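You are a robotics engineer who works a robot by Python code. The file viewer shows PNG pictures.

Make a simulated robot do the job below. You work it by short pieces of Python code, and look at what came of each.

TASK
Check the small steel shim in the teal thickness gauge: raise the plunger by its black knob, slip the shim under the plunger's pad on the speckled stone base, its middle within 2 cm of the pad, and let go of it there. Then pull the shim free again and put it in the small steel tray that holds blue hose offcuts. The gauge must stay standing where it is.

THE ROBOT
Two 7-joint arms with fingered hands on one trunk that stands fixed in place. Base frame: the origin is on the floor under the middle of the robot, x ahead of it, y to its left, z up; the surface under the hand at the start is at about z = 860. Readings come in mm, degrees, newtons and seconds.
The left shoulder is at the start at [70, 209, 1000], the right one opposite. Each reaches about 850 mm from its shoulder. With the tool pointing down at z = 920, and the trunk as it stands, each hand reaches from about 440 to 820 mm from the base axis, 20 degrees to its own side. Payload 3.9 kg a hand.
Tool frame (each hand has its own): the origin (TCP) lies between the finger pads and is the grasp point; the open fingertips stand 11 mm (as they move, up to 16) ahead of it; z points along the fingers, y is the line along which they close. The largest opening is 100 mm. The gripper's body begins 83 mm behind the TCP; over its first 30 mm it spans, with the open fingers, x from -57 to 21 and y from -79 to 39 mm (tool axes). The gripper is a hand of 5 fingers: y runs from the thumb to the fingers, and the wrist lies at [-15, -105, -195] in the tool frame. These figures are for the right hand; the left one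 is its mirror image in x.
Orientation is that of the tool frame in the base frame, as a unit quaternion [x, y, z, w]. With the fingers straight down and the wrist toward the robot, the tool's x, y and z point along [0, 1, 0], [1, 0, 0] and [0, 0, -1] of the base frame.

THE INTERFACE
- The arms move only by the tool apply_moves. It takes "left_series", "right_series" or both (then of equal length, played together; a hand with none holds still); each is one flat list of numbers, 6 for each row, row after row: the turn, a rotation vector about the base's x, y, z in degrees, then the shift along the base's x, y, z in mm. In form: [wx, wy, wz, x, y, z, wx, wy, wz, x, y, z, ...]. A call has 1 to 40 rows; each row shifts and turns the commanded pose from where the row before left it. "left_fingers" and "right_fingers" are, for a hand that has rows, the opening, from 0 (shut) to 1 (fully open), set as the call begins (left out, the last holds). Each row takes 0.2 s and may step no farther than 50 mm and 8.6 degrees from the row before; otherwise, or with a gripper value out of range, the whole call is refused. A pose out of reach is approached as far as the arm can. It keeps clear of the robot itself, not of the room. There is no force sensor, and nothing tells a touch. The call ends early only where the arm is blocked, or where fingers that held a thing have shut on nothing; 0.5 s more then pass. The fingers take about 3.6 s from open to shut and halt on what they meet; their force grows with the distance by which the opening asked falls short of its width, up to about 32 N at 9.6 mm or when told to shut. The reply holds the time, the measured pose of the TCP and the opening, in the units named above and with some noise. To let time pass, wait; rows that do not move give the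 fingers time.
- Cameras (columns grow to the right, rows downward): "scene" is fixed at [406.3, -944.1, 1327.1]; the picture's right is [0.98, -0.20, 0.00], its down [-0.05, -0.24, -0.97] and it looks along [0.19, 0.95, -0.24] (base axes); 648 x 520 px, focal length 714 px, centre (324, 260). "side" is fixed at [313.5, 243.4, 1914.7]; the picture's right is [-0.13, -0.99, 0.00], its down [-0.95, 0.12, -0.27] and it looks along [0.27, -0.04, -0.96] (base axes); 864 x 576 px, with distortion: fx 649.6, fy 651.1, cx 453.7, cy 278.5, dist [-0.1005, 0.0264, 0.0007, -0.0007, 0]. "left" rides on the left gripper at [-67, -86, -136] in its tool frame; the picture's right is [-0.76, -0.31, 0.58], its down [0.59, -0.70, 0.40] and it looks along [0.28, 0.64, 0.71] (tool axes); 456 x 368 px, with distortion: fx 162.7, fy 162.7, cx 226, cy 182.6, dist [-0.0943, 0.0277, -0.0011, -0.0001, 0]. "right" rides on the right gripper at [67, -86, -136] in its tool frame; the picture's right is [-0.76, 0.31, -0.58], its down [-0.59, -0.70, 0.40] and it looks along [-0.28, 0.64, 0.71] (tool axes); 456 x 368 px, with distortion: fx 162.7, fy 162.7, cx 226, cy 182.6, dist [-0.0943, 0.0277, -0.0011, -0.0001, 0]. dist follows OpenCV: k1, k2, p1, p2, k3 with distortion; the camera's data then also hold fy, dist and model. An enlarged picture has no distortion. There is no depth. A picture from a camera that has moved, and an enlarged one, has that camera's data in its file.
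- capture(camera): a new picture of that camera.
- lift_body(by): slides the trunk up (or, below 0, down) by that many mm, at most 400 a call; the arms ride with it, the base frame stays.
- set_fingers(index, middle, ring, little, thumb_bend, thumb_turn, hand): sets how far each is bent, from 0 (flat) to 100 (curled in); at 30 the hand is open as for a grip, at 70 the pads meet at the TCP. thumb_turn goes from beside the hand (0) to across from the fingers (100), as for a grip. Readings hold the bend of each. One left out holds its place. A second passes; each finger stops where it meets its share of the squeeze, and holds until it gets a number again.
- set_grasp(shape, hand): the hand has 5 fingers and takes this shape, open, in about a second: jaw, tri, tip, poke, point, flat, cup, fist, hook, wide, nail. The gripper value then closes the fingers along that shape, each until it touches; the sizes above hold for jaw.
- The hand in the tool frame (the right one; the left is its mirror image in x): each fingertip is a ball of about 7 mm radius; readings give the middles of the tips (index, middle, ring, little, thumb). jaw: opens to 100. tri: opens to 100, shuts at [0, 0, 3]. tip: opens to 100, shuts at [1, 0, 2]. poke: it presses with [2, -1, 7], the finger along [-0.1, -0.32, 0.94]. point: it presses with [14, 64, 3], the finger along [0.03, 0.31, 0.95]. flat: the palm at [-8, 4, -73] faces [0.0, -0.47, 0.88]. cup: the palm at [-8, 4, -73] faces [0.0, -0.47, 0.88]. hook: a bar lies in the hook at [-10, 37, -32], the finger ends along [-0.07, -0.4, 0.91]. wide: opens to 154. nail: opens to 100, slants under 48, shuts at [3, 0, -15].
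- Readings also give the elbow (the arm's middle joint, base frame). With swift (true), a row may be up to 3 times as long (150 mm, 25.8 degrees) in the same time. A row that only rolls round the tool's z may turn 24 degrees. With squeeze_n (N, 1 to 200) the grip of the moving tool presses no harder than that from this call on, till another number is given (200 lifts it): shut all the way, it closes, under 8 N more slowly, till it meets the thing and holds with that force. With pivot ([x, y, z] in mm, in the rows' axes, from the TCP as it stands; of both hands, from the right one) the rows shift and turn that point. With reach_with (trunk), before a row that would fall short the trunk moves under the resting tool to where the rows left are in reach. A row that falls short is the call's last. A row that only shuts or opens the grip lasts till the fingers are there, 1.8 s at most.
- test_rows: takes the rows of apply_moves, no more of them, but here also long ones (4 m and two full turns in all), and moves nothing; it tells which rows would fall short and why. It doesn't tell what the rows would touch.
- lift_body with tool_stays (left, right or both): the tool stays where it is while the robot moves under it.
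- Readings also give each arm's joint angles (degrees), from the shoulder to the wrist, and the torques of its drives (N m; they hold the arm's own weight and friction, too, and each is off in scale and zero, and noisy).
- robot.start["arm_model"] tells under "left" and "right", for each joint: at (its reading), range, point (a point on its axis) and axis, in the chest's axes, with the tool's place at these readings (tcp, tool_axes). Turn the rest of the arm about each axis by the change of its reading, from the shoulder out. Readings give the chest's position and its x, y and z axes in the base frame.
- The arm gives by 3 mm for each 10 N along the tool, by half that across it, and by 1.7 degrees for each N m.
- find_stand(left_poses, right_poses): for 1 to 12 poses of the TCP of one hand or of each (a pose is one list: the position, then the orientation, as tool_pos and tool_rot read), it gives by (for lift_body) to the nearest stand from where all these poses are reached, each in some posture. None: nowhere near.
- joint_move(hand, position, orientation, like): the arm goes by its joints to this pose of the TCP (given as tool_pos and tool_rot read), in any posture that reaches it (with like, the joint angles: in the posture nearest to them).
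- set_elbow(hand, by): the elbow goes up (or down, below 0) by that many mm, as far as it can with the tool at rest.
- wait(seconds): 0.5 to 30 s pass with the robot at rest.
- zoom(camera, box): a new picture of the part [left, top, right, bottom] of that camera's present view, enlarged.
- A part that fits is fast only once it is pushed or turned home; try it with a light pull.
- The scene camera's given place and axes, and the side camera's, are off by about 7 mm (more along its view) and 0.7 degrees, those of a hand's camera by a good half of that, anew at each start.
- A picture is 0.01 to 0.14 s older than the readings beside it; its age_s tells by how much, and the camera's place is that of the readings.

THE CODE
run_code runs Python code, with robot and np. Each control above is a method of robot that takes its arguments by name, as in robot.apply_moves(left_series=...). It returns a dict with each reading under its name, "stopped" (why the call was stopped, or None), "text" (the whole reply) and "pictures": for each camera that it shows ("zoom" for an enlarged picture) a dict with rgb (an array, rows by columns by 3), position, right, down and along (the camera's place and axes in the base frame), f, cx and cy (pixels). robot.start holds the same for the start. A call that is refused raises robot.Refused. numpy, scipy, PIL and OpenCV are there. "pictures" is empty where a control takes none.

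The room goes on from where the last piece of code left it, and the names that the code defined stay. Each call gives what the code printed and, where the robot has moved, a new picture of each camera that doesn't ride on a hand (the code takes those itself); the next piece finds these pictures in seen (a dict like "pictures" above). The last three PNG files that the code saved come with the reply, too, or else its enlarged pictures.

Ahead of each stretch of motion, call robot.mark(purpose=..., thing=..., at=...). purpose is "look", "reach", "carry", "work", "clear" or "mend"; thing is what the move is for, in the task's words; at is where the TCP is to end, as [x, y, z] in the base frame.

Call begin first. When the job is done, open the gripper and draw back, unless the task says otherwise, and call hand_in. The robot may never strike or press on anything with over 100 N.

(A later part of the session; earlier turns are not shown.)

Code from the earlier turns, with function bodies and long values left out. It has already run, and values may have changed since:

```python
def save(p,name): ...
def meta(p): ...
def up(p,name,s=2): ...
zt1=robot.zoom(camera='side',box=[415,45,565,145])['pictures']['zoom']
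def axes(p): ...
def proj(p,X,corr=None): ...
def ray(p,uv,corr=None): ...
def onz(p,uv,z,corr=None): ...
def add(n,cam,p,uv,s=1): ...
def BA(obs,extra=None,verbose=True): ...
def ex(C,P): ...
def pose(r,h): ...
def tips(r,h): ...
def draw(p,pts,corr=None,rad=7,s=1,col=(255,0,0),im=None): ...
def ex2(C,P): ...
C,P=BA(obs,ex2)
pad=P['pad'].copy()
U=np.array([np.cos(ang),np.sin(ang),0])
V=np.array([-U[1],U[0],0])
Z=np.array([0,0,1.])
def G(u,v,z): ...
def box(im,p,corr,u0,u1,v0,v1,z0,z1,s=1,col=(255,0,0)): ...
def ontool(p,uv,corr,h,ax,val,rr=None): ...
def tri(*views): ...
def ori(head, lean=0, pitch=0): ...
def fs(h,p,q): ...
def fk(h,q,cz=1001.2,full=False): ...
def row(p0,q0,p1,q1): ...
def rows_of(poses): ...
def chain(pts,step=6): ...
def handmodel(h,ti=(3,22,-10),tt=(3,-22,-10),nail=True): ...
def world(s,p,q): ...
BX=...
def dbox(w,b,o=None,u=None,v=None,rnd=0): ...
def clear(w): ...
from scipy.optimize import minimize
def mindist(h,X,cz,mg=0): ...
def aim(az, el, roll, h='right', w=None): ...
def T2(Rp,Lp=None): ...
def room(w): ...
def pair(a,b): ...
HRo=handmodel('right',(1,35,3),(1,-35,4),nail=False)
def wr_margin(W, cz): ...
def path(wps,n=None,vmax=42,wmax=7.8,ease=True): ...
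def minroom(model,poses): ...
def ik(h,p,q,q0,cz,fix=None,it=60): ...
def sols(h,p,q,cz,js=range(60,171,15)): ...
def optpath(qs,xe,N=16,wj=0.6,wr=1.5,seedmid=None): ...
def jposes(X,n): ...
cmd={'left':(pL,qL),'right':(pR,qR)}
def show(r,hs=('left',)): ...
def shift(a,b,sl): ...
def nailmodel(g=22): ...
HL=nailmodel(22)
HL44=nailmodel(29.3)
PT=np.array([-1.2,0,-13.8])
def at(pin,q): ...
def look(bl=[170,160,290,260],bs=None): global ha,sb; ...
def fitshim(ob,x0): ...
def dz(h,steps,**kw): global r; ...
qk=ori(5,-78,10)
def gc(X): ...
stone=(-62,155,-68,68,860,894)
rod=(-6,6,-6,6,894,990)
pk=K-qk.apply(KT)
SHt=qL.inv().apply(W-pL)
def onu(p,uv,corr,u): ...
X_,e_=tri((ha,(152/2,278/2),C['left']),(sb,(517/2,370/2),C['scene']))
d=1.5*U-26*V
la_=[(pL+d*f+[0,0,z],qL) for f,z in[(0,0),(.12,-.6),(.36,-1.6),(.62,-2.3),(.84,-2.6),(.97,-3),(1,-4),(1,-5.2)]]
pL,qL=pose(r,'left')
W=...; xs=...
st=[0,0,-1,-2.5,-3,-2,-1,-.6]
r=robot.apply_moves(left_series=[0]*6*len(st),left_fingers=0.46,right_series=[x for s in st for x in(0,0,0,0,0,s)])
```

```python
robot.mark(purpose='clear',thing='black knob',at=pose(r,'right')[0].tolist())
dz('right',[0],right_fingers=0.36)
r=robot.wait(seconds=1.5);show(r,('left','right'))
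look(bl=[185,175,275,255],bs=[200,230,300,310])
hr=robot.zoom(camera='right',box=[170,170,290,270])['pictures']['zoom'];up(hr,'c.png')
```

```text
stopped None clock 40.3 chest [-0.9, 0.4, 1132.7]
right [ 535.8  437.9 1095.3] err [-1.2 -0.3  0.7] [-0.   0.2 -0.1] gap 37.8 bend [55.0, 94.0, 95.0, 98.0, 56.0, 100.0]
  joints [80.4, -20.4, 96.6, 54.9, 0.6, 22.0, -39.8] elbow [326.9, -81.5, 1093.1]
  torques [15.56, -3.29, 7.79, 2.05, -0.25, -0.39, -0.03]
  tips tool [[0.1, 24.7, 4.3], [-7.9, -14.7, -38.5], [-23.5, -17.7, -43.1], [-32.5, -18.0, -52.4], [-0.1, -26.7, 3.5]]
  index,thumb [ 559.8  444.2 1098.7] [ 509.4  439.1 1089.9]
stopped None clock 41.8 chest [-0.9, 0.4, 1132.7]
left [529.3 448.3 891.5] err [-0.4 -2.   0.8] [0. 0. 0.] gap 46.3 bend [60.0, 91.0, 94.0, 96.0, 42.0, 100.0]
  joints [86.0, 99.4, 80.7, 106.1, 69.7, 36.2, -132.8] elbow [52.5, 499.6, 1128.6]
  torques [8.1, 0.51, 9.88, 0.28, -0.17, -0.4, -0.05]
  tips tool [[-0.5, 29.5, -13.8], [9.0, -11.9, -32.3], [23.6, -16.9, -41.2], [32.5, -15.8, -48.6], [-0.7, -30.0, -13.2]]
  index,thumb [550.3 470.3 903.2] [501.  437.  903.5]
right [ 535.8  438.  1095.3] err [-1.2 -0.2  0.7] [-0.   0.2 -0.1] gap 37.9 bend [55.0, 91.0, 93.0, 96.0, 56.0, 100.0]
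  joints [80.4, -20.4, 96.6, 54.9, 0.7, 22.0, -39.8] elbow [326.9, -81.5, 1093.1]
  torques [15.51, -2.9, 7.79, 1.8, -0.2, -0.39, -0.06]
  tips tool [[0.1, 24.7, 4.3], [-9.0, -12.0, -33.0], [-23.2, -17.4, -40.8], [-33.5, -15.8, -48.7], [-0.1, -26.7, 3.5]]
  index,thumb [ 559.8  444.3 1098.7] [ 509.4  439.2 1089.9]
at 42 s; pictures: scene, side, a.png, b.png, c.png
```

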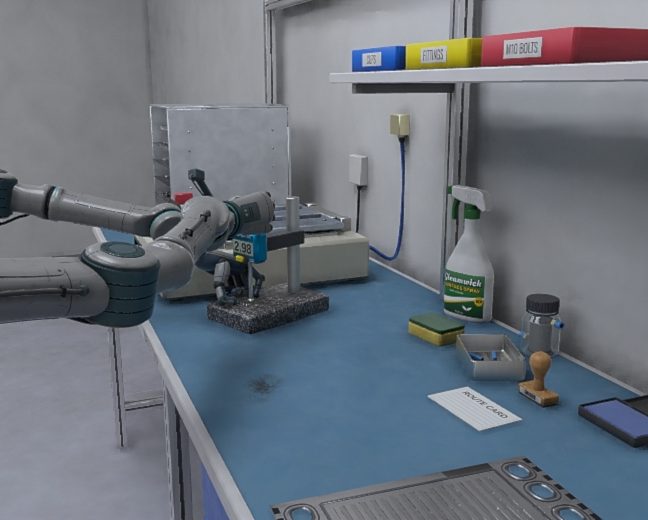

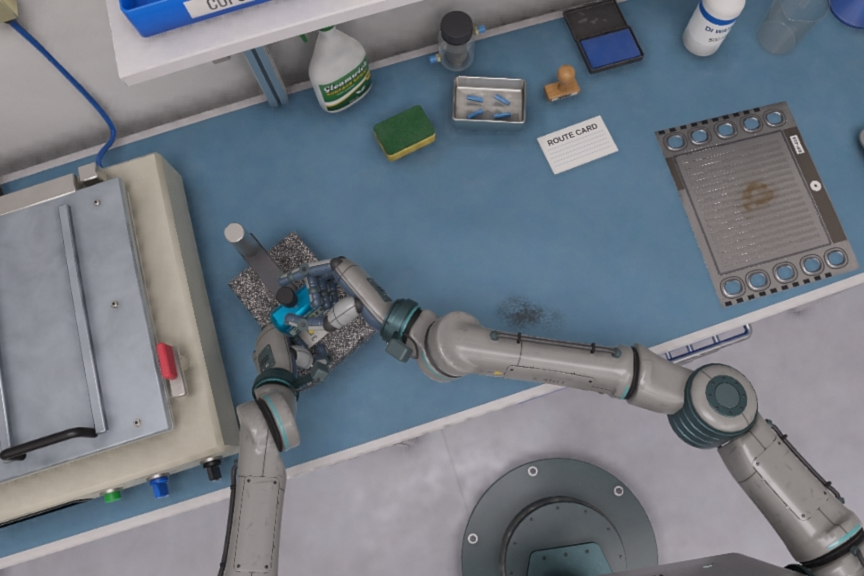

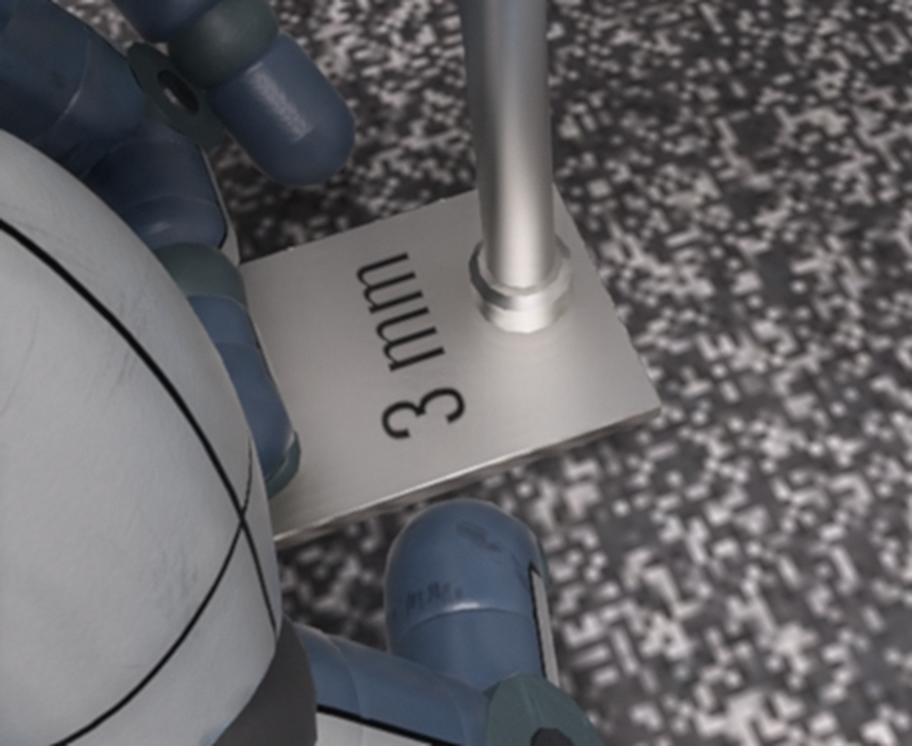

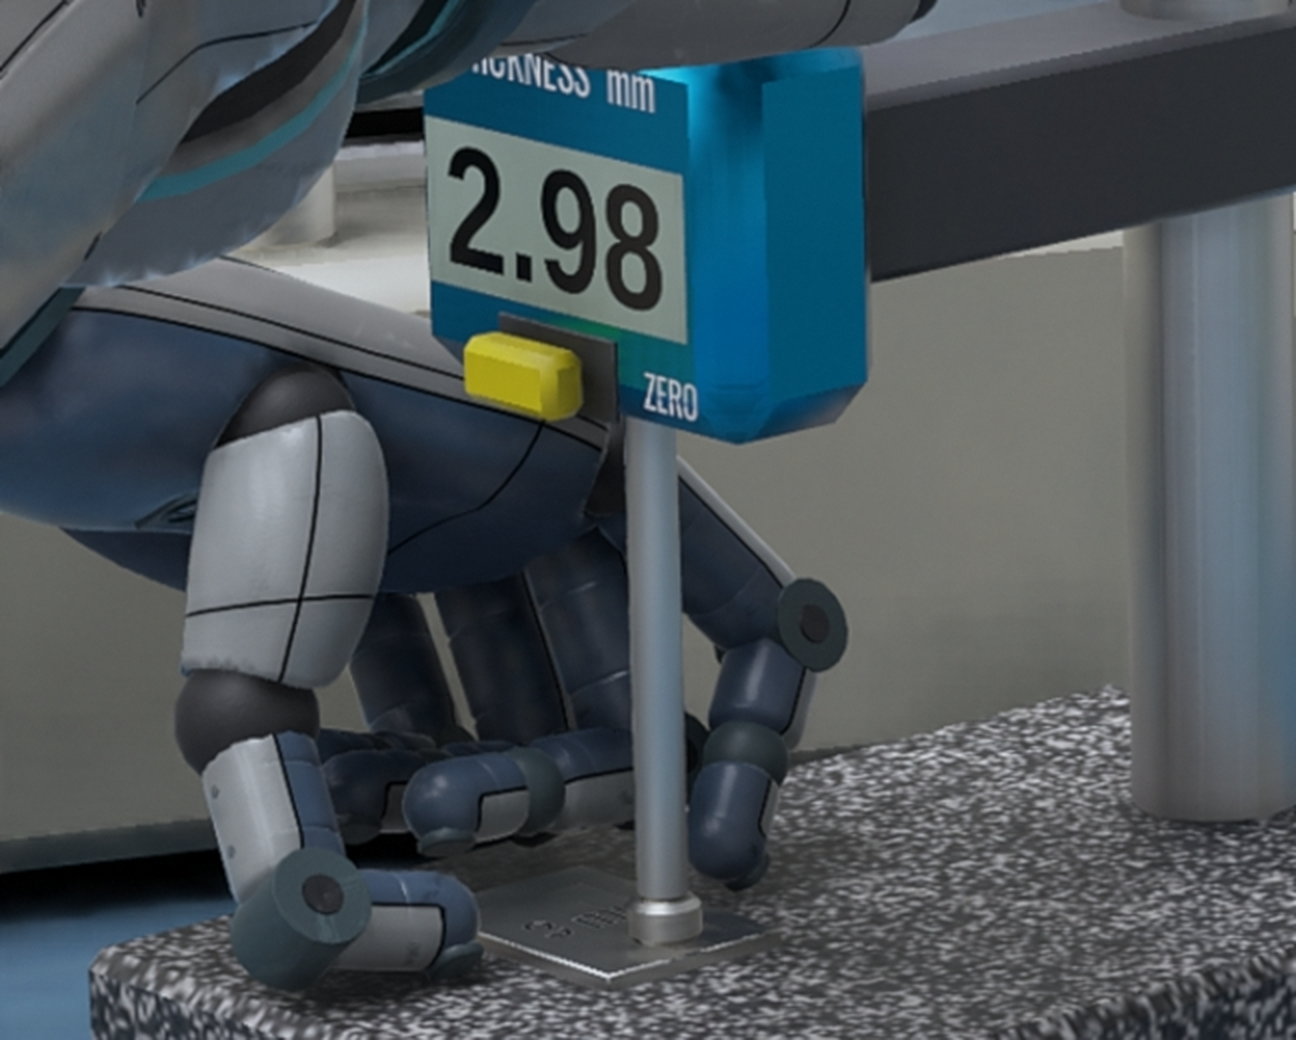

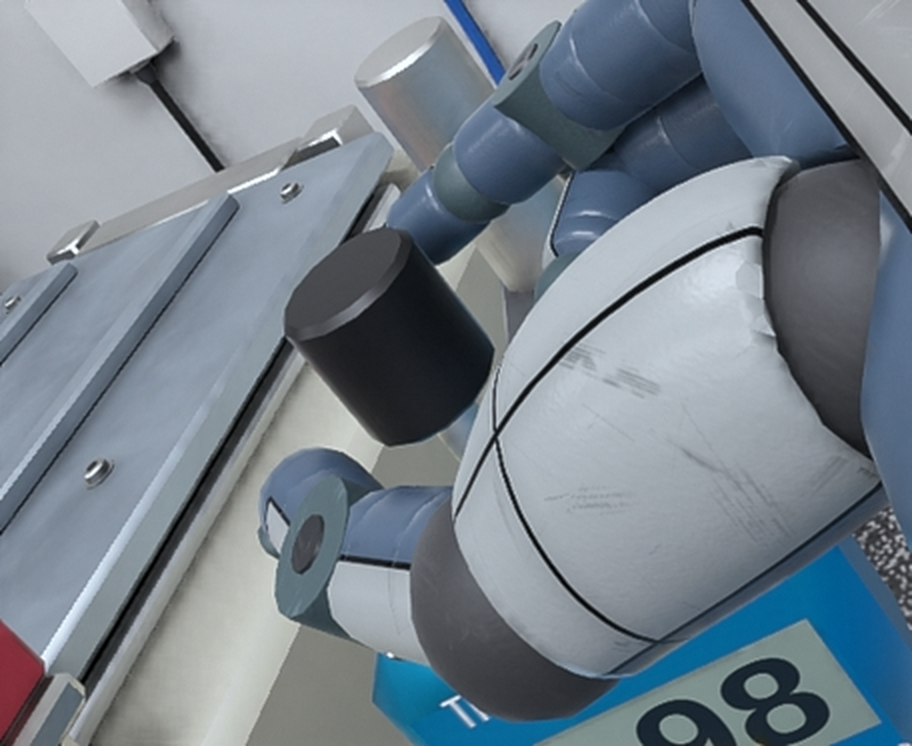

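```python
pc=onz(ha,(525/2,288/2),898,C['left']);c0_=onz(ha,(661/2,405/2),898,C['left']);c1_=onz(ha,(280/2,537/2),898,C['left']);e1_=(c1_-c0_)/np.linalg.norm(c1_-c0_);mid=c0_+e1_*24.4+np.cross(e1_,Z)*17.1
print(gc(pc),gc(mid),np.linalg.norm(mid-pc))
Tc=np.mean([P[k] for k in('tBL','tBR','tFR','tFL')],axis=0);tu=np.array([np.cos(np.radians(-10.6)),np.sin(np.radians(-10.6)),0]);tv=np.cross(Z,tu);print(Tc)
def tcoord(X): X=np.atleast_2d(X);return np.squeeze(np.c_[(X-Tc)@tu,(X-Tc)@tv,X[:,2]])
print([tcoord(onz(zt1,uv,895,C['side'])) for uv in[(420,441),(420,435),(430,190),(220,300),(633,320)]])
TW=[(-45,-42,-65,65,860,895.5),(42,45,-65,65,860,895.5),(-45,45,-65,-62,860,895.5),(-45,45,62,65,860,895.5),(-45,45,-65,65,850,870),(-600,200,-600,600,800,860),(-130,-10,85,220,860,892)]
def dtray(w): return min(dbox(w,b,Tc,tu,tv) for b in TW)
HLx=nailmodel(27);HLg=nailmodel(21.5)
shp=np.array([SHt[4]+(SHt[5]-SHt[4])*a+(SHt[7]-SHt[4])*b for a in np.linspace(0,1,6) for b in np.linspace(0,1,6)]);shp=np.c_[shp,np.ones(len(shp))*1.5];SM=SHt.mean(0)
def tp(x):
    q=ori(*x[3:]);return Tc*[1,1,0]+x[0]*tu+x[1]*tv+x[2]*Z-q.apply(SM),q
def wd(p,q,cz=990): return np.linalg.norm(p+q.apply([15,-105.1,-194.9])-[69.4,208.8,cz])
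outs=[]
for reach in(621,625):
  for x0 in([0,10,920,-6,0,45],[0,10,920,-40,-40,30],[0,10,920,-60,-65,5],[0,20,920,15,30,45],[0,20,920,45,55,10],[0,0,920,-25,-20,40]):
    cons=[{'type':'ineq','fun':lambda x:reach-wd(*tp(x))},{'type':'ineq','fun':lambda x:np.array([dbox(world(m,*tp(x)),b,Tc,tu,tv)-(4 if i<5 else 10) for m in(HLx,HLg) for i,b in enumerate(TW)]+[dbox(world(shp,*tp(x)),b,Tc,tu,tv)-(8 if i<4 else 0) for i,b in enumerate(TW[:5])])},
      {'type':'ineq','fun':lambda x:np.r_[36-np.abs(tcoord(world(shp,*tp(x))[:,:3])[:,0]).max(),54-np.abs(tcoord(world(shp,*tp(x))[:,:3])[:,1]).max()]}]
    o=minimize(lambda x:x[2],x0,constraints=cons,method='SLSQP',options={'maxiter':150});p,q=tp(o.x)
    print(reach,o.success,o.x,'low',world(shp,p,q)[:,2].min().round(1),'clr',round(dtray(world(HLx,p,q)),1),'wd',round(wd(p,q),1),'tilt',np.degrees(np.arccos(abs(q.apply((SHt[0]-SHt[4])/3)[2]))).round(0))
```

```text
[  1.4  -0.2 898. ] [ -0.9  15.5 898. ] 15.902609262281867
[905.2 108.5 894.4]
[array([-44.5,   0.2, 895. ]), array([-42.4,   0.3, 895. ]), array([ 44. ,   0.7, 895. ]), array([  1.3,  65. , 895. ]), array([  1.2, -64.8, 895. ])]
621 True [-26.   -1.  902.8 -69.3 -67.1  -3.3] low 878.1 clr 4.0 wd 621.0 tilt 82.0
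621 True [-26.   -1.  902.8 -69.3 -67.1  -3.3] low 878.1 clr 4.0 wd 621.0 tilt 82.0
621 True [-25.4  10.8 902.4 -67.2 -69.1  -5.2] low 877.3 clr 4.0 wd 621.0 tilt 80.0
621 True [ -9.4 -25.5 917.3  44.9  58.7  17.9] low 900.0 clr 4.0 wd 621.0 tilt 33.0
621 True [ -9.4 -25.5 917.3  44.9  58.7  17.9] low 900.0 clr 4.0 wd 621.0 tilt 33.0
621 True [-26.1 -27.5 903.5 -69.8 -64.4  -0.2] low 879.3 clr 4.0 wd 621.0 tilt 84.0
625 True [-25.6 -38.5 903.7 -69.1 -61.    1.2] low 878.9 clr 4.0 wd 625.0 tilt 88.0
625 True [-25.   12.1 901.7 -65.7 -67.6  -6.8] low 876.1 clr 4.0 wd 625.0 tilt 81.0
625 True [ -25.    12.1  901.7 -605.7 -247.6 -173.2] low 876.1 clr 4.0 wd 625.0 tilt 81.0
625 True [ -8.2 -25.5 915.4  43.8  56.   16.1] low 899.4 clr 4.0 wd 625.0 tilt 29.0
625 True [ -8.2 -25.5 915.4  43.8  56.   16.1] low 899.4 clr 4.0 wd 625.0 tilt 29.0
625 True [-25.8 -20.9 902.9 -69.8 -63.1  -1.7] low 878.3 clr 4.0 wd 625.0 tilt 86.0
at 42 s; pictures: none, as the robot has not moved
```

```python
def tq(x,roll):
    q=aim(x[3],x[4],roll,'left');return Tc*[1,1,0]+x[0]*tu+x[1]*tv+x[2]*Z-q.apply(SM),q
best={}
for roll in(-30,0,20,40,55,70,85,100):
    f=lambda x:tq(x,roll)
    cons=[{'type':'ineq','fun':lambda x:624-wd(*f(x))},{'type':'ineq','fun':lambda x:np.array([dbox(world(m,*f(x)),b,Tc,tu,tv)-(4 if i<5 else 10) for m in(HLx,HLg) for i,b in enumerate(TW)]+[dbox(world(shp,*f(x)),b,Tc,tu,tv)-(8 if i<4 else 0) for i,b in enumerate(TW[:5])])},
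      {'type':'ineq','fun':lambda x:np.r_[x[0]+16,10-abs(x[1])]}]
    o=minimize(lambda x:x[2],[-10,3,925,-7,15],constraints=cons,method='SLSQP',options={'maxiter':150});p,q=f(o.x);best[roll]=(p,q,o.x)
    w=world(HLx,p,q);dd=[dtray(w[i:i+1]) for i in range(len(w))]
    print(roll,o.success,o.x,'low',world(shp,p,q)[:,2].min().round(1),'tight',HLx[np.argmin(dd)],'cam low',(w[:,2]-w[:,3])[HLx[:,0]<-70].round(0),'normal',q.apply((SHt[0]-SHt[4])/3).round(2).tolist(),'wrist',p+q.apply([15,-105.1,-194.9]))
    for sd in([88,0,90,22,60,20,-120],[88,0,90,22,-60,-20,60],[88,0,90,22,150,20,150],[88,0,90,22,30,-20,-30]):
        print('      ',ik('left',p,q,sd,990,2))
```

```text
-30 True [-16.  -10.  919.7 -11.1  21.5] low 909.4 tight [  0.  -41.  -15.8   8.5] cam low [985.] normal [-0.48, -0.2, 0.85] wrist [689.6 140.3 997.5]
       [  90.7    6.6   90.    24.    43.9   24.9 -117.3]
       [  90.7    6.5   90.    23.7 -123.2  -24.8   75. ]
       [  90.7    6.6   90.    24.    43.9   24.9 -117.3]
       [  90.7    6.5   90.    23.8 -123.3  -24.8   75.1]
0 True [-16.  -10.  923.   -8.2  21.7] low 901.0 tight [  0.  -41.  -15.8   8.5] cam low [949.] normal [-0.59, -0.49, 0.64] wrist [ 688.4  130.9 1001.9]
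       [  91.1    5.7   90.    23.8   40.7   22.8 -141.9]
       [  91.1    5.6   90.    23.7 -127.6  -22.7   49.4]
       [  91.1    5.7   90.    23.8   40.8   22.8 -142. ]
       [  91.1    5.7   90.    23.8 -127.7  -22.7   49.5]
20 True [-16.  -10.  921.8  -5.6  21.7] low 894.6 tight [  0.  -41.  -15.8   8.5] cam low [922.] normal [-0.66, -0.61, 0.44] wrist [ 687.3  122.4 1000.6]
       [  91.     4.9   90.    23.8   38.7   22.  -158.7]
       [  91.     4.8   90.    23.7 -130.1  -22.    32.4]
       [  91.     4.9   90.    23.9   38.6   22.1 -158.5]
       [  91.     4.9   90.    23.8 -130.2  -22.1   32.6]
40 True [-16.  -10.  918.   -3.3  21.2] low 888.7 tight [  0.  -41.  -15.8   8.5] cam low [896.] normal [-0.73, -0.65, 0.21] wrist [686.2 114.4 995.7]
       [  90.5    4.1   90.    23.8   38.1   21.4 -176.8]
       [ 90.5  -9.6  90.   -1.8 -94.9 -14.8 -27. ]
       [  90.5    4.1   90.    23.8   38.1   21.5 -176.8]
       [  90.5    4.1   90.    23.7 -131.1  -21.4   13.9]
55 True [-16.  -10.  913.8  -2.1  20.9] low 885.0 tight [  0.  -41.  -15.8   8.5] cam low [880.] normal [-0.78, -0.63, 0.04] wrist [685.6 110.4 990.4]
       [ 90.    3.8  90.   23.8  40.   20.9 167.1]
       [  90.1    3.7   90.    23.6 -129.4  -20.8   -2.5]
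       [ 90.    3.7  90.   23.7  40.   20.9 167. ]
       [ 90.  -10.1  90.   -2.  -90.9 -14.7 -45.5]
70 True [-16.  -10.  908.5  -4.2  21.3] low 882.1 tight [  0.  -41.  -15.8   8.5] cam low [870.] normal [-0.85, -0.51, -0.11] wrist [686.7 117.9 986.9]
       [ 89.7   4.5  90.   23.9  56.1  18.9 137.2]
       [  89.7    4.4   90.    23.7 -114.1  -18.9  -33.6]
       [ 89.7  -9.4  90.   -1.9 100.3  17.1  92.4]
       [ 89.7  -9.4  90.   -2.  -70.9 -17.1 -79.2]
85 True [-16.  -10.  908.6  -7.1  21.4] low 884.2 tight [ -3.3  42.  -29.8   8.8] cam low [870.] normal [-0.91, -0.34, -0.23] wrist [688.1 127.8 987.9]
       [ 89.8   5.4  90.   23.8  76.   19.2 102.2]
       [ 89.8   5.4  90.   23.9 -94.4 -19.2 -68. ]
       [ 89.8   5.4  90.   23.8  76.   19.2 102.2]
       [  89.8   -8.6   90.    -2.1  -55.9  -21.7 -107. ]
100 True [-16.   10.  918.4  -3.4  20.2] low 892.4 tight [ -7.   40.9 -56.3  10. ] cam low [881.] normal [-0.91, -0.25, -0.34] wrist [689.  134.6 993.6]
       [90.3  6.  90.  23.8 70.5 21.4 92.4]
       [ 90.3   6.   90.   23.8 -98.8 -21.4 -76.7]
       [90.3  6.1 90.  23.9 70.2 21.4 92.6]
       [ 90.3   6.   90.   23.7 -98.7 -21.4 -76.8]
at 42 s; pictures: none, as the robot has not moved
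```

```python
robot.mark(purpose='reach',thing='small steel shim and black knob',at=pose(r,'left')[0].tolist())
cmd['left']=pose(r,'left');cmd['right']=pose(r,'right')
dz('left',[-1.6])
r=robot.apply_moves(left_series=[0]*6,right_series=[0]*6,left_fingers=0,right_fingers=0,squeeze_n=7);show(r,('left','right'))
look(bl=[185,175,275,255],bs=[200,230,300,310])
```

```text
stopped None clock 42.4 chest [-1.2, 0.3, 1132.8]
left [529.5 449.4 891.7] err [0.2 1.1 1.8] [0. 0. 0.] gap 46.1 bend [60.0, 91.0, 94.0, 96.0, 42.0, 100.0]
  joints [86.0, 99.4, 80.6, 106.0, 69.8, 36.0, -132.8] elbow [52.5, 499.6, 1128.6]
  torques [7.07, 0.05, 8.43, 0.48, -0.16, -0.09, -0.15]
  tips tool [[-0.5, 29.5, -13.8], [9.0, -11.9, -32.3], [23.6, -16.9, -41.2], [32.5, -15.8, -48.6], [-0.7, -30.0, -13.2]]
  index,thumb [550.5 471.4 903.4] [501.2 438.1 903.7]
stopped None clock 44.1 chest [-0.8, 0.4, 1132.7]
left [529.3 448.4 890.7] err [0.  0.1 0.8] [ 0.1 -0.1 -0. ] gap 27.4 bend [71.0, 95.0, 97.0, 100.0, 47.0, 100.0]
  joints [85.9, 99.4, 80.5, 106.2, 69.5, 35.8, -132.5] elbow [52.9, 498.8, 1131.6]
  torques [7.95, 0.98, 9.44, -0.54, -0.17, -0.31, -0.04]
  tips tool [[-2.9, 19.5, -14.0], [7.5, -14.8, -39.3], [23.4, -18.5, -45.4], [31.1, -18.1, -55.7], [-3.5, -22.2, -14.9]]
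  index,thumb [543.  463.2 904. ] [508.3 440.1 905.5]
right [ 538.   438.1 1095.2] err [ 2.2  0.1 -0.1] [0. 0. 0.] gap 19.5 bend [60.0, 96.0, 98.0, 100.0, 63.0, 100.0]
  joints [80.5, -20.3, 96.5, 54.8, 0.9, 21.9, -39.8] elbow [328.7, -81.5, 1091.9]
  torques [15.77, -4.51, 7.39, 2.73, -0.2, -0.79, -0.07]
  tips tool [[0.4, 17.9, 3.7], [-8.0, -15.4, -41.1], [-23.2, -19.0, -47.9], [-31.9, -17.0, -57.4], [1.8, -17.0, 3.3]]
  index,thumb [ 555.3  443.3 1097.9] [ 520.8  440.2 1093.4]
at 44 s; pictures: scene, side, a.png, b.png
```

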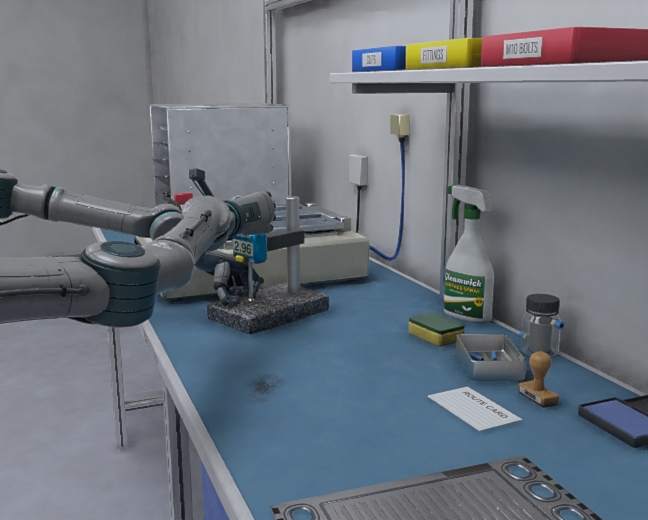

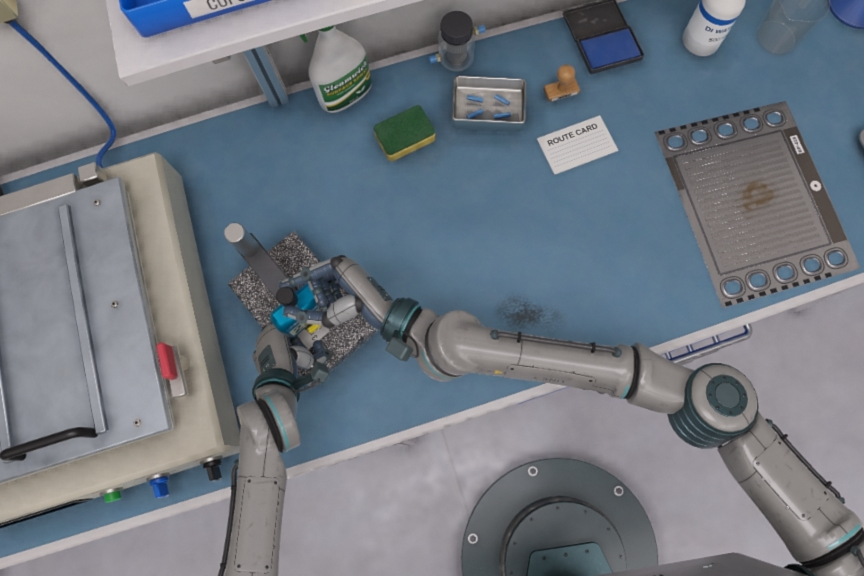

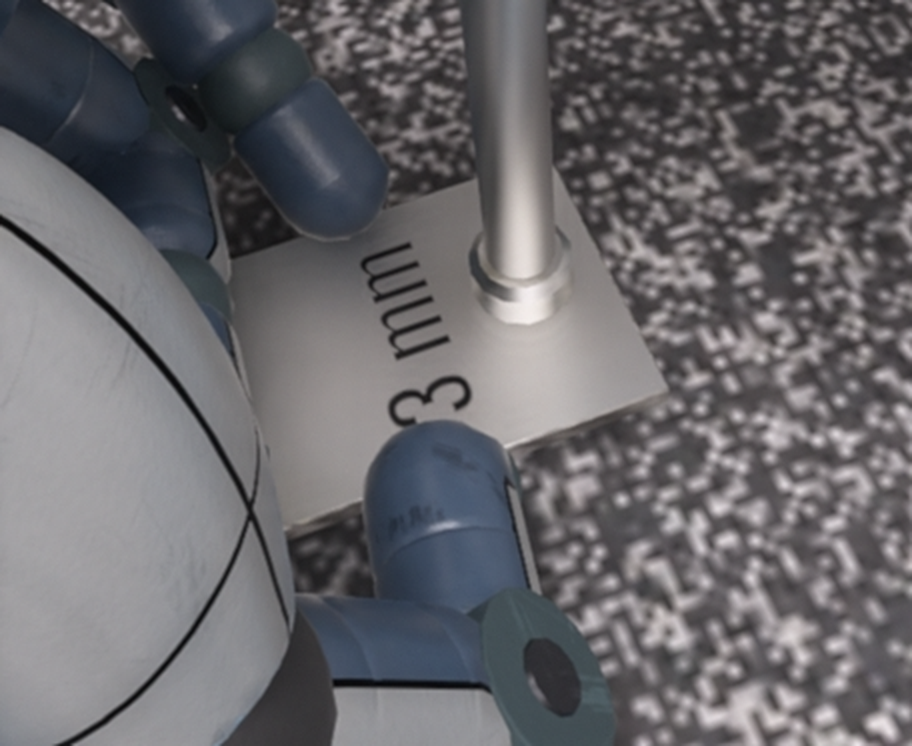

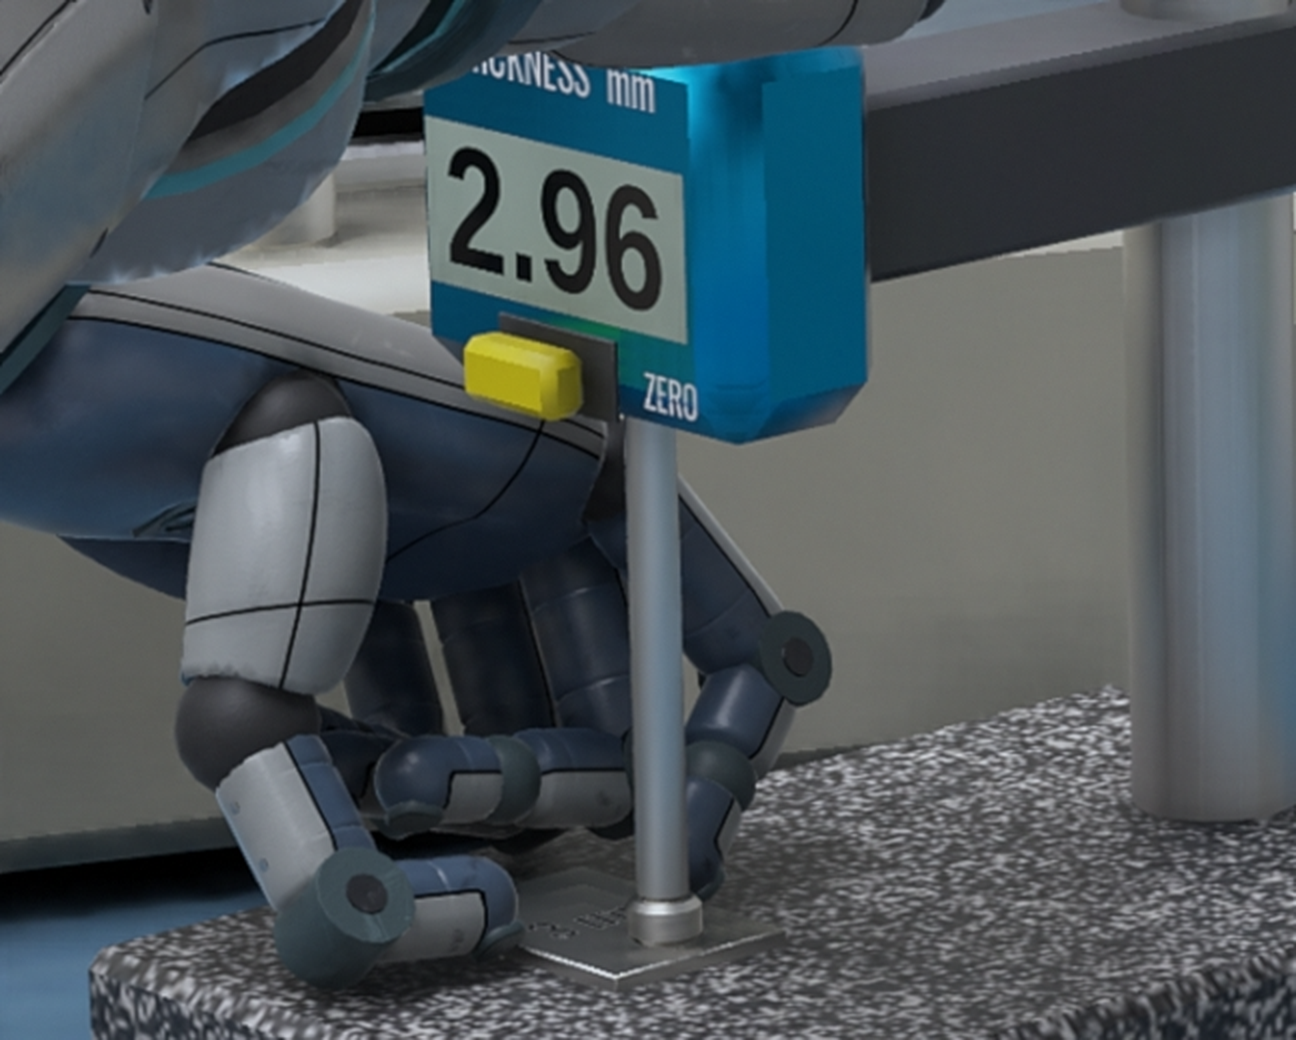

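```python
pL,qL=pose(r,'left');pR,qR=pose(r,'right')
d=31*V-3*U
la_=[(pL+d*f+[0,0,z],qL) for f,z in[(0,0),(0,0),(0,0),(0,.5),(.02,2),(.12,3.6),(.36,4.6),(.64,5.4),(.88,6.5),(1,7.5)]]
ra_=[(pR+[0,0,z],qR) for z in(0,2,5.5,8,9,9,9,9,9,9)]
robot.mark(purpose='work',thing='pull the shim free',at=la_[-1][0].tolist())
r=robot.apply_moves(left_series=rows_of(la_),right_series=rows_of(ra_));cmd['left']=la_[-1];cmd['right']=ra_[-1];show(r,('left','right'))
look(bl=[185,175,275,255],bs=[190,230,290,310])
```

```text
stopped None clock 46.2 chest [-0.2, 0.5, 1132.7]
left [510.7 472.5 897.1] err [ 1.  -0.1 -1.1] [-0.1  0.1  0. ] gap 26.8 bend [71.0, 97.0, 98.0, 100.0, 47.0, 100.0]
  joints [86.8, 103.6, 80.6, 105.8, 76.3, 36.5, -141.5] elbow [31.2, 496.1, 1131.3]
  torques [8.22, 0.85, 10.92, -0.41, -0.04, -0.63, -0.07]
  tips tool [[-2.3, 20.5, -14.3], [7.6, -15.4, -42.1], [22.7, -18.5, -48.5], [32.2, -16.8, -57.8], [-1.5, -21.7, -14.7]]
  index,thumb [524.9 488.5 910.3] [489.3 465.8 910.7]
right [ 537.3  437.3 1104.1] err [-0.7 -0.8 -0.1] [0.  0.2 0. ] gap 19.0 bend [60.0, 100.0, 100.0, 100.0, 63.0, 100.0]
  joints [82.2, -20.2, 96.1, 55.1, 2.8, 22.3, -40.0] elbow [326.5, -82.5, 1100.0]
  torques [15.75, -4.75, 7.92, 2.73, -0.24, -0.88, -0.05]
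  tips tool [[-0.1, 18.3, 3.2], [-8.0, -15.8, -49.4], [-23.6, -18.7, -54.6], [-32.2, -16.8, -62.6], [1.8, -17.0, 3.3]]
  index,thumb [ 555.1  442.  1106.4] [ 520.1  439.4 1102.3]
at 46 s; pictures: scene, side, a.png, b.png
```

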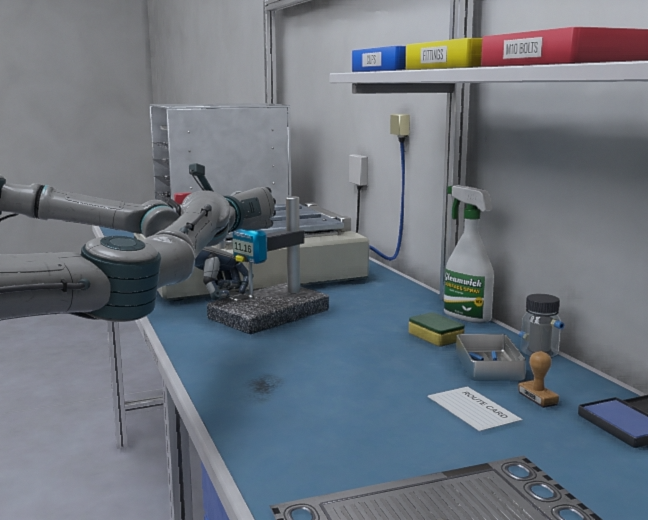

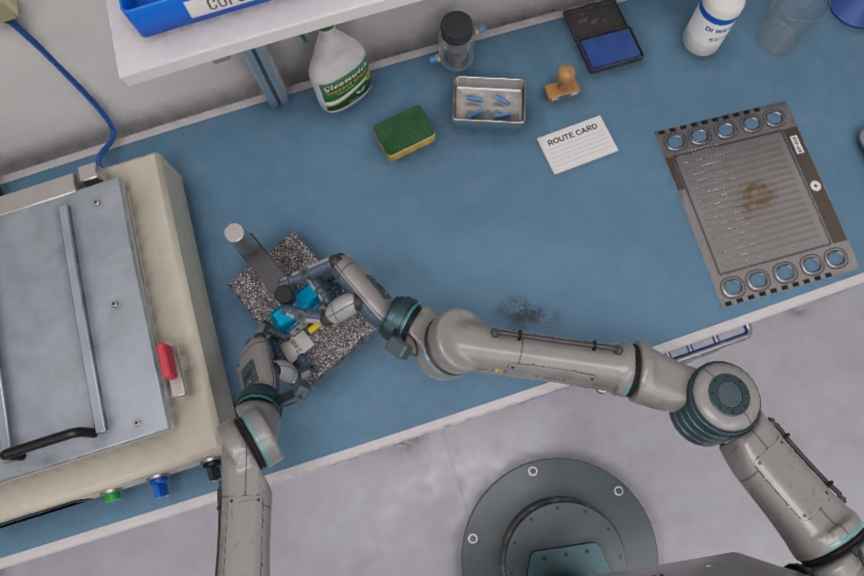

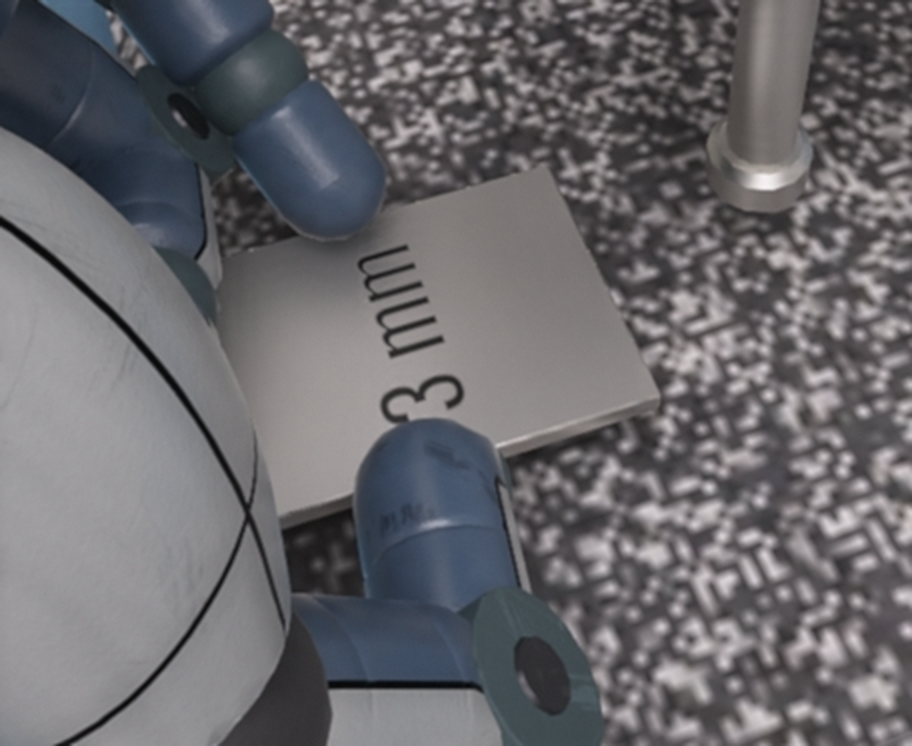

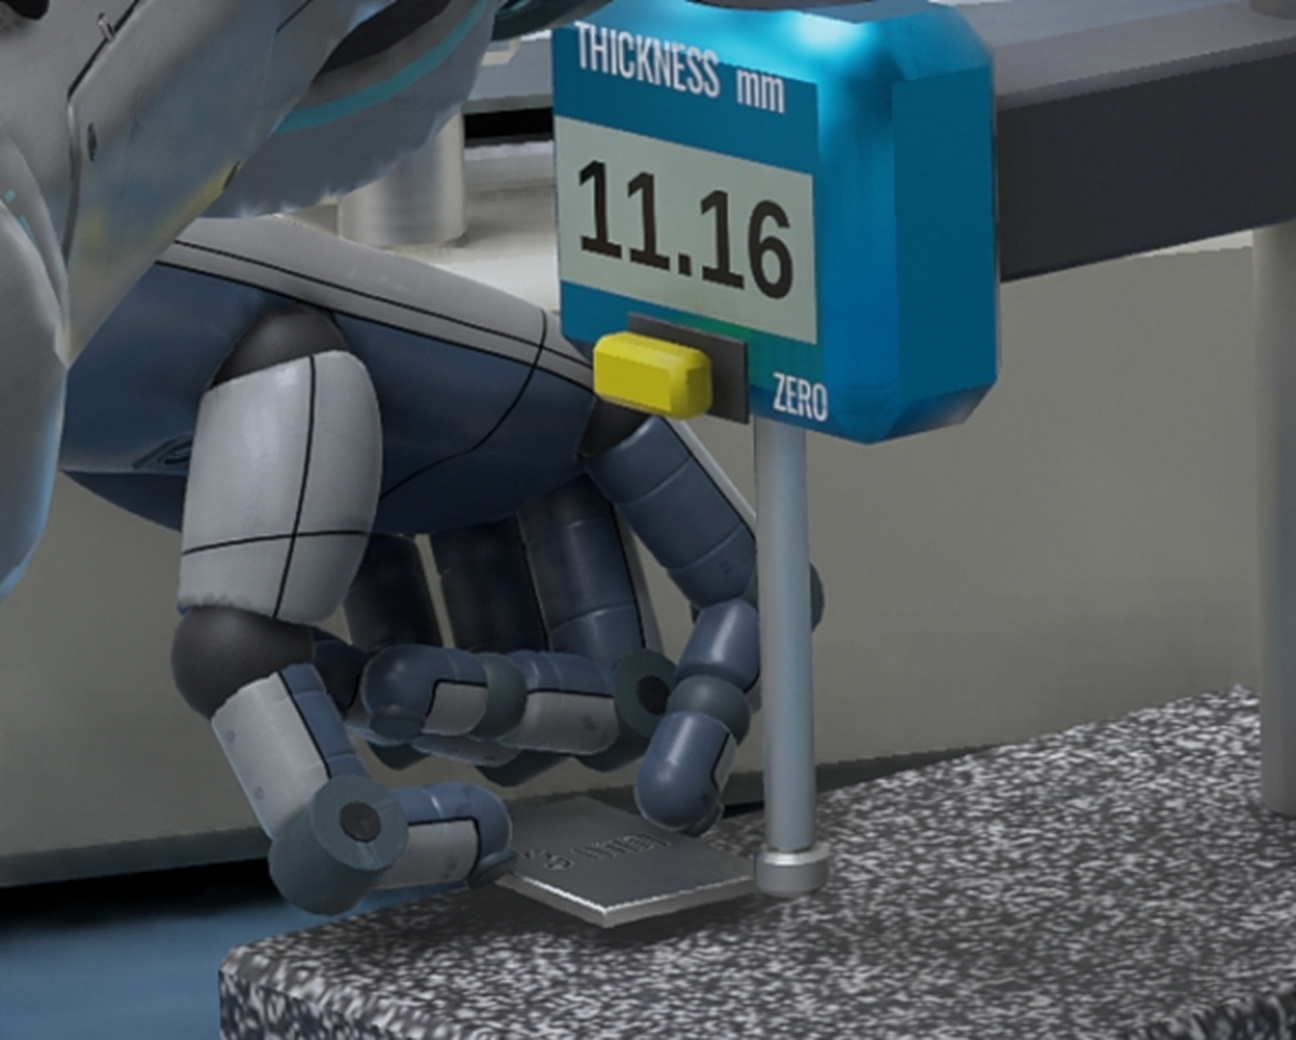

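```python
pL,qL=pose(r,'left')
xs,W=fitshim([(0,ha,'left',(660/2,398/2)),(1,ha,'left',(547/2,167/2)),(0,sb,'scene',(605/2,910/2)),(4,sb,'scene',(605/2,928/2)),(2,sb,'scene',(584/2,794/2))],[*(pL+qL.apply(SHt.mean(0))),-56.5,0,0])
SHt=qL.inv().apply(W-pL);SM=SHt.mean(0);print(SM)
robot.mark(purpose='work',thing='lower the plunger by its black knob',at=pk.tolist())
dz('right',[-2.5,-4,-3,-1.5,-.7])
robot.mark(purpose='clear',thing='black knob',at=[500,-130,1170])
dz('right',[0],right_fingers=0.42)
pR,qR=pose(r,'right');pL,qL=pose(r,'left')
RW=[(pR,qR),(pR-qR.apply([0,0,50])+[0,0,3],qR),(pR-qR.apply([0,0,120])+[5,0,8],ori(0,-73,10)),(np.array([550,150,1150.]),aim(45,24,42)),(np.array([520,-140,1170.]),ori(15,0,20))]
LW=[(pL,qL),at(G(-30,48,920),ori(33.5,31,-1)),at(G(-75,35,930),ori(30,28,0)),at(G(-110,-20,935),ori(20,22,2)),at([500,270,940],ori(5,15,8))]
n=20;ra_=path(RW,n=n,vmax=40,wmax=7);la_=[(pL,qL)]*4+path(LW,n=n-4,vmax=22,wmax=5)
shp=np.array([SHt[4]+(SHt[5]-SHt[4])*a+(SHt[7]-SHt[4])*b+(SHt[0]-SHt[4])/2 for a in np.linspace(0,1,6) for b in np.linspace(0,1,6)]);shp=np.c_[shp,np.ones(len(shp))*1.5]
print(minroom(HL,la_),minroom(HRo,ra_),[pair(world(HL,*a_),world(HRo,*b_)) for a_,b_ in zip(la_,ra_)])
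print([round(float(min(dbox(world(shp,*a),stone),dbox(world(HL,*a),stone))),1) for a in la_],[round(float(min(dbox(world(shp,*a),rod),dbox(world(HL,*a),rod))),1) for a in la_])
print(np.linalg.norm(np.array(rows_of(ra_)).reshape(-1,2,3),axis=2).max(0))
print(robot.test_rows(left_series=rows_of(la_),right_series=rows_of(ra_))['text'])
x=np.array(r['left_joint angles'])
for p,q in la_[4:]:
    x2=ik('left',p,q,x,1132.7)
    if x2 is not None: x=x2
    print(p,x2,fk('left',x,1132.7,True)[2][3])
look(bl=[185,175,275,255],bs=[190,230,290,310])
```

```text
shim [508.1 475.3 901.5 -56.1   1.3   0.3] cost 0.23 low [899.4 899.6 900.7 900.5]
[ 0.9 -0.6 -5.7]
stopped None clock 47.3 chest [0.7, -0.0, 1132.3]
right [ 537.4  437.9 1092.4] err [-0.6 -0.2 -0.1] [0.1 0.2 0.1] gap 19.0 bend [60.0, 100.0, 100.0, 100.0, 63.0, 100.0]
  joints [80.1, -20.3, 96.5, 55.0, 0.0, 22.0, -39.3] elbow [325.6, -82.2, 1089.2]
  torques [14.62, -5.6, 7.2, 3.72, -0.21, -1.02, -0.11]
  tips tool [[0.7, 18.3, 3.9], [-8.0, -15.8, -49.4], [-23.6, -18.7, -54.6], [-32.2, -16.8, -62.6], [1.8, -17.0, 3.3]]
  index,thumb [ 555.1  443.4 1095.3] [ 520.2  440.  1090.6]
stopped None clock 49.0 chest [0.9, -0.4, 1132.0]
right [ 533.8  437.8 1092. ] err [-4.2 -0.3 -0.5] [-0.   0.1  0.1] gap 40.1 bend [52.0, 92.0, 94.0, 96.0, 53.0, 100.0]
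  joints [80.1, -20.3, 96.5, 55.1, -0.1, 22.1, -39.3] elbow [325.6, -82.2, 1089.2]
  torques [15.6, -2.82, 7.86, 2.25, -0.19, -0.39, 0.0]
  tips tool [[-0.3, 28.3, 4.2], [-9.0, -13.4, -34.9], [-23.5, -17.2, -40.7], [-34.1, -15.2, -49.5], [0.6, -29.0, 2.5]]
  index,thumb [ 561.4  444.3 1095.6] [ 505.1  437.9 1087.2]
{'head': 18.4, 'btn': 17.0, 'arm': 51.8, 'col': 65.8, 'mach': 41.3, 'lid': 80.4, 'red': 55.5, 'handle': 123.3} {'head': 13.9, 'btn': 66.0, 'arm': 43.3, 'col': 71.7, 'mach': 195.2, 'lid': 223.9, 'red': 177.4, 'handle': 259.7} [47.7, 54.1, 69.3, 92.2, 118.5, 142.6, 164.5, 185.1, 204.9, 219.9, 230.9, 244.8, 259.1, 273.5, 288.7, 303.2, 317.9, 328.2, 338.7, 346.5, 350.7]
[5.4, 5.4, 5.4, 5.4, 5.4, 9.1, 15.1, 18.9, 22.0, 24.7, 27.0, 31.9, 38.5, 44.1, 49.9, 54.1, 57.2, 58.5, 61.2, 62.6, 64.2] [13.7, 13.7, 13.7, 13.7, 13.7, 14.4, 14.9, 24.2, 36.7, 32.5, 26.0, 29.5, 38.9, 51.6, 64.7, 66.0, 67.6, 71.5, 78.4, 84.9, 88.6]
[ 5.8 33.2]
every row is in reach
left fingertips at the last pose, as now bent (base frame): [[520.0, 272.0, 943.0], [480.0, 285.0, 962.0], [475.0, 301.0, 965.0], [475.0, 312.0, 970.0], [478.0, 268.0, 938.0]]
right fingertips at the last pose, as now bent (base frame): [[549.0, -133.0, 1176.0], [502.0, -155.0, 1198.0], [500.0, -171.0, 1203.0], [501.0, -181.0, 1211.0], [497.0, -147.0, 1157.0]]
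[510.3 472.6 897.1] [  86.8  103.3   80.6  105.7   76.    36.5 -141.1] [  31.4  495.7 1130. ]
[502.9 468.5 900.9] [  86.8  104.9   81.2  107.8   75.    37.4 -140.5] [  23.5  494.6 1130.7]
[490.  459.6 906.8] [  86.7  107.6   82.   111.6   73.2   38.8 -139.3] [  10.   492.1 1132. ]
[477.2 449.5 911. ] [  86.5  110.1   82.8  115.3   71.4   40.  -139.1] [  -2.2  489.3 1133.4]
[464.9 438.5 914.3] [  86.1  112.5   83.6  119.    69.5   41.  -138.8] [ -13.5  486.1 1135. ]
[457.3 424.1 917.1] [  85.7  113.7   84.4  122.4   67.1   42.2 -137.7] [ -19.4  484.3 1136.4]
[457.2 407.4 918.8] [  85.3  113.    85.2  124.5   64.9   43.4 -137.7] [ -16.   485.4 1137.2]
[457.3 390.6 920. ] [  84.9  112.1   86.   126.4   62.6   44.6 -137.5] [ -11.6  486.7 1137.8]
[457.4 373.8 920.9] [  84.6  111.    86.7  128.3   60.3   45.9 -137.1] [  -6.2  488.2 1138.1]
[457.5 357.  921.9] [  84.3  109.8   87.3  130.    58.1   47.3 -137. ] [   0.1  489.8 1138.2]
[459.8 340.4 922.8] [  84.2  108.4   87.5  131.6   55.5   47.5 -136.1] [   6.9  491.4 1137.7]
[464.9 324.5 923.8] [  84.1  106.2   87.7  132.4   52.9   47.9 -135.2] [  17.7  493.6 1136.8]
[472.3 309.4 924.6] [  84.1  103.5   87.9  132.5   50.6   48.5 -134.6] [  31.2  495.7 1135.6]
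[481.1 295.1 925.3] [  84.1  100.4   88.1  132.1   48.4   49.2 -134.2] [  46.6  497.4 1134.1]
[491.  281.5 925.9] [  84.1   97.1   88.4  131.3   46.6   49.8 -134.1] [  63.2  498.2 1132.5]
[498.3 272.3 926.3] [  84.1   94.7   88.5  130.5   45.5   50.3 -134.2] [  75.1  498.2 1131.3]
[502.1 267.8 926.5] [  84.1   93.5   88.6  130.1   45.    50.5 -134.3] [  81.1  498.  1130.7]
at 49 s; pictures: scene, side, a.png, b.png
```

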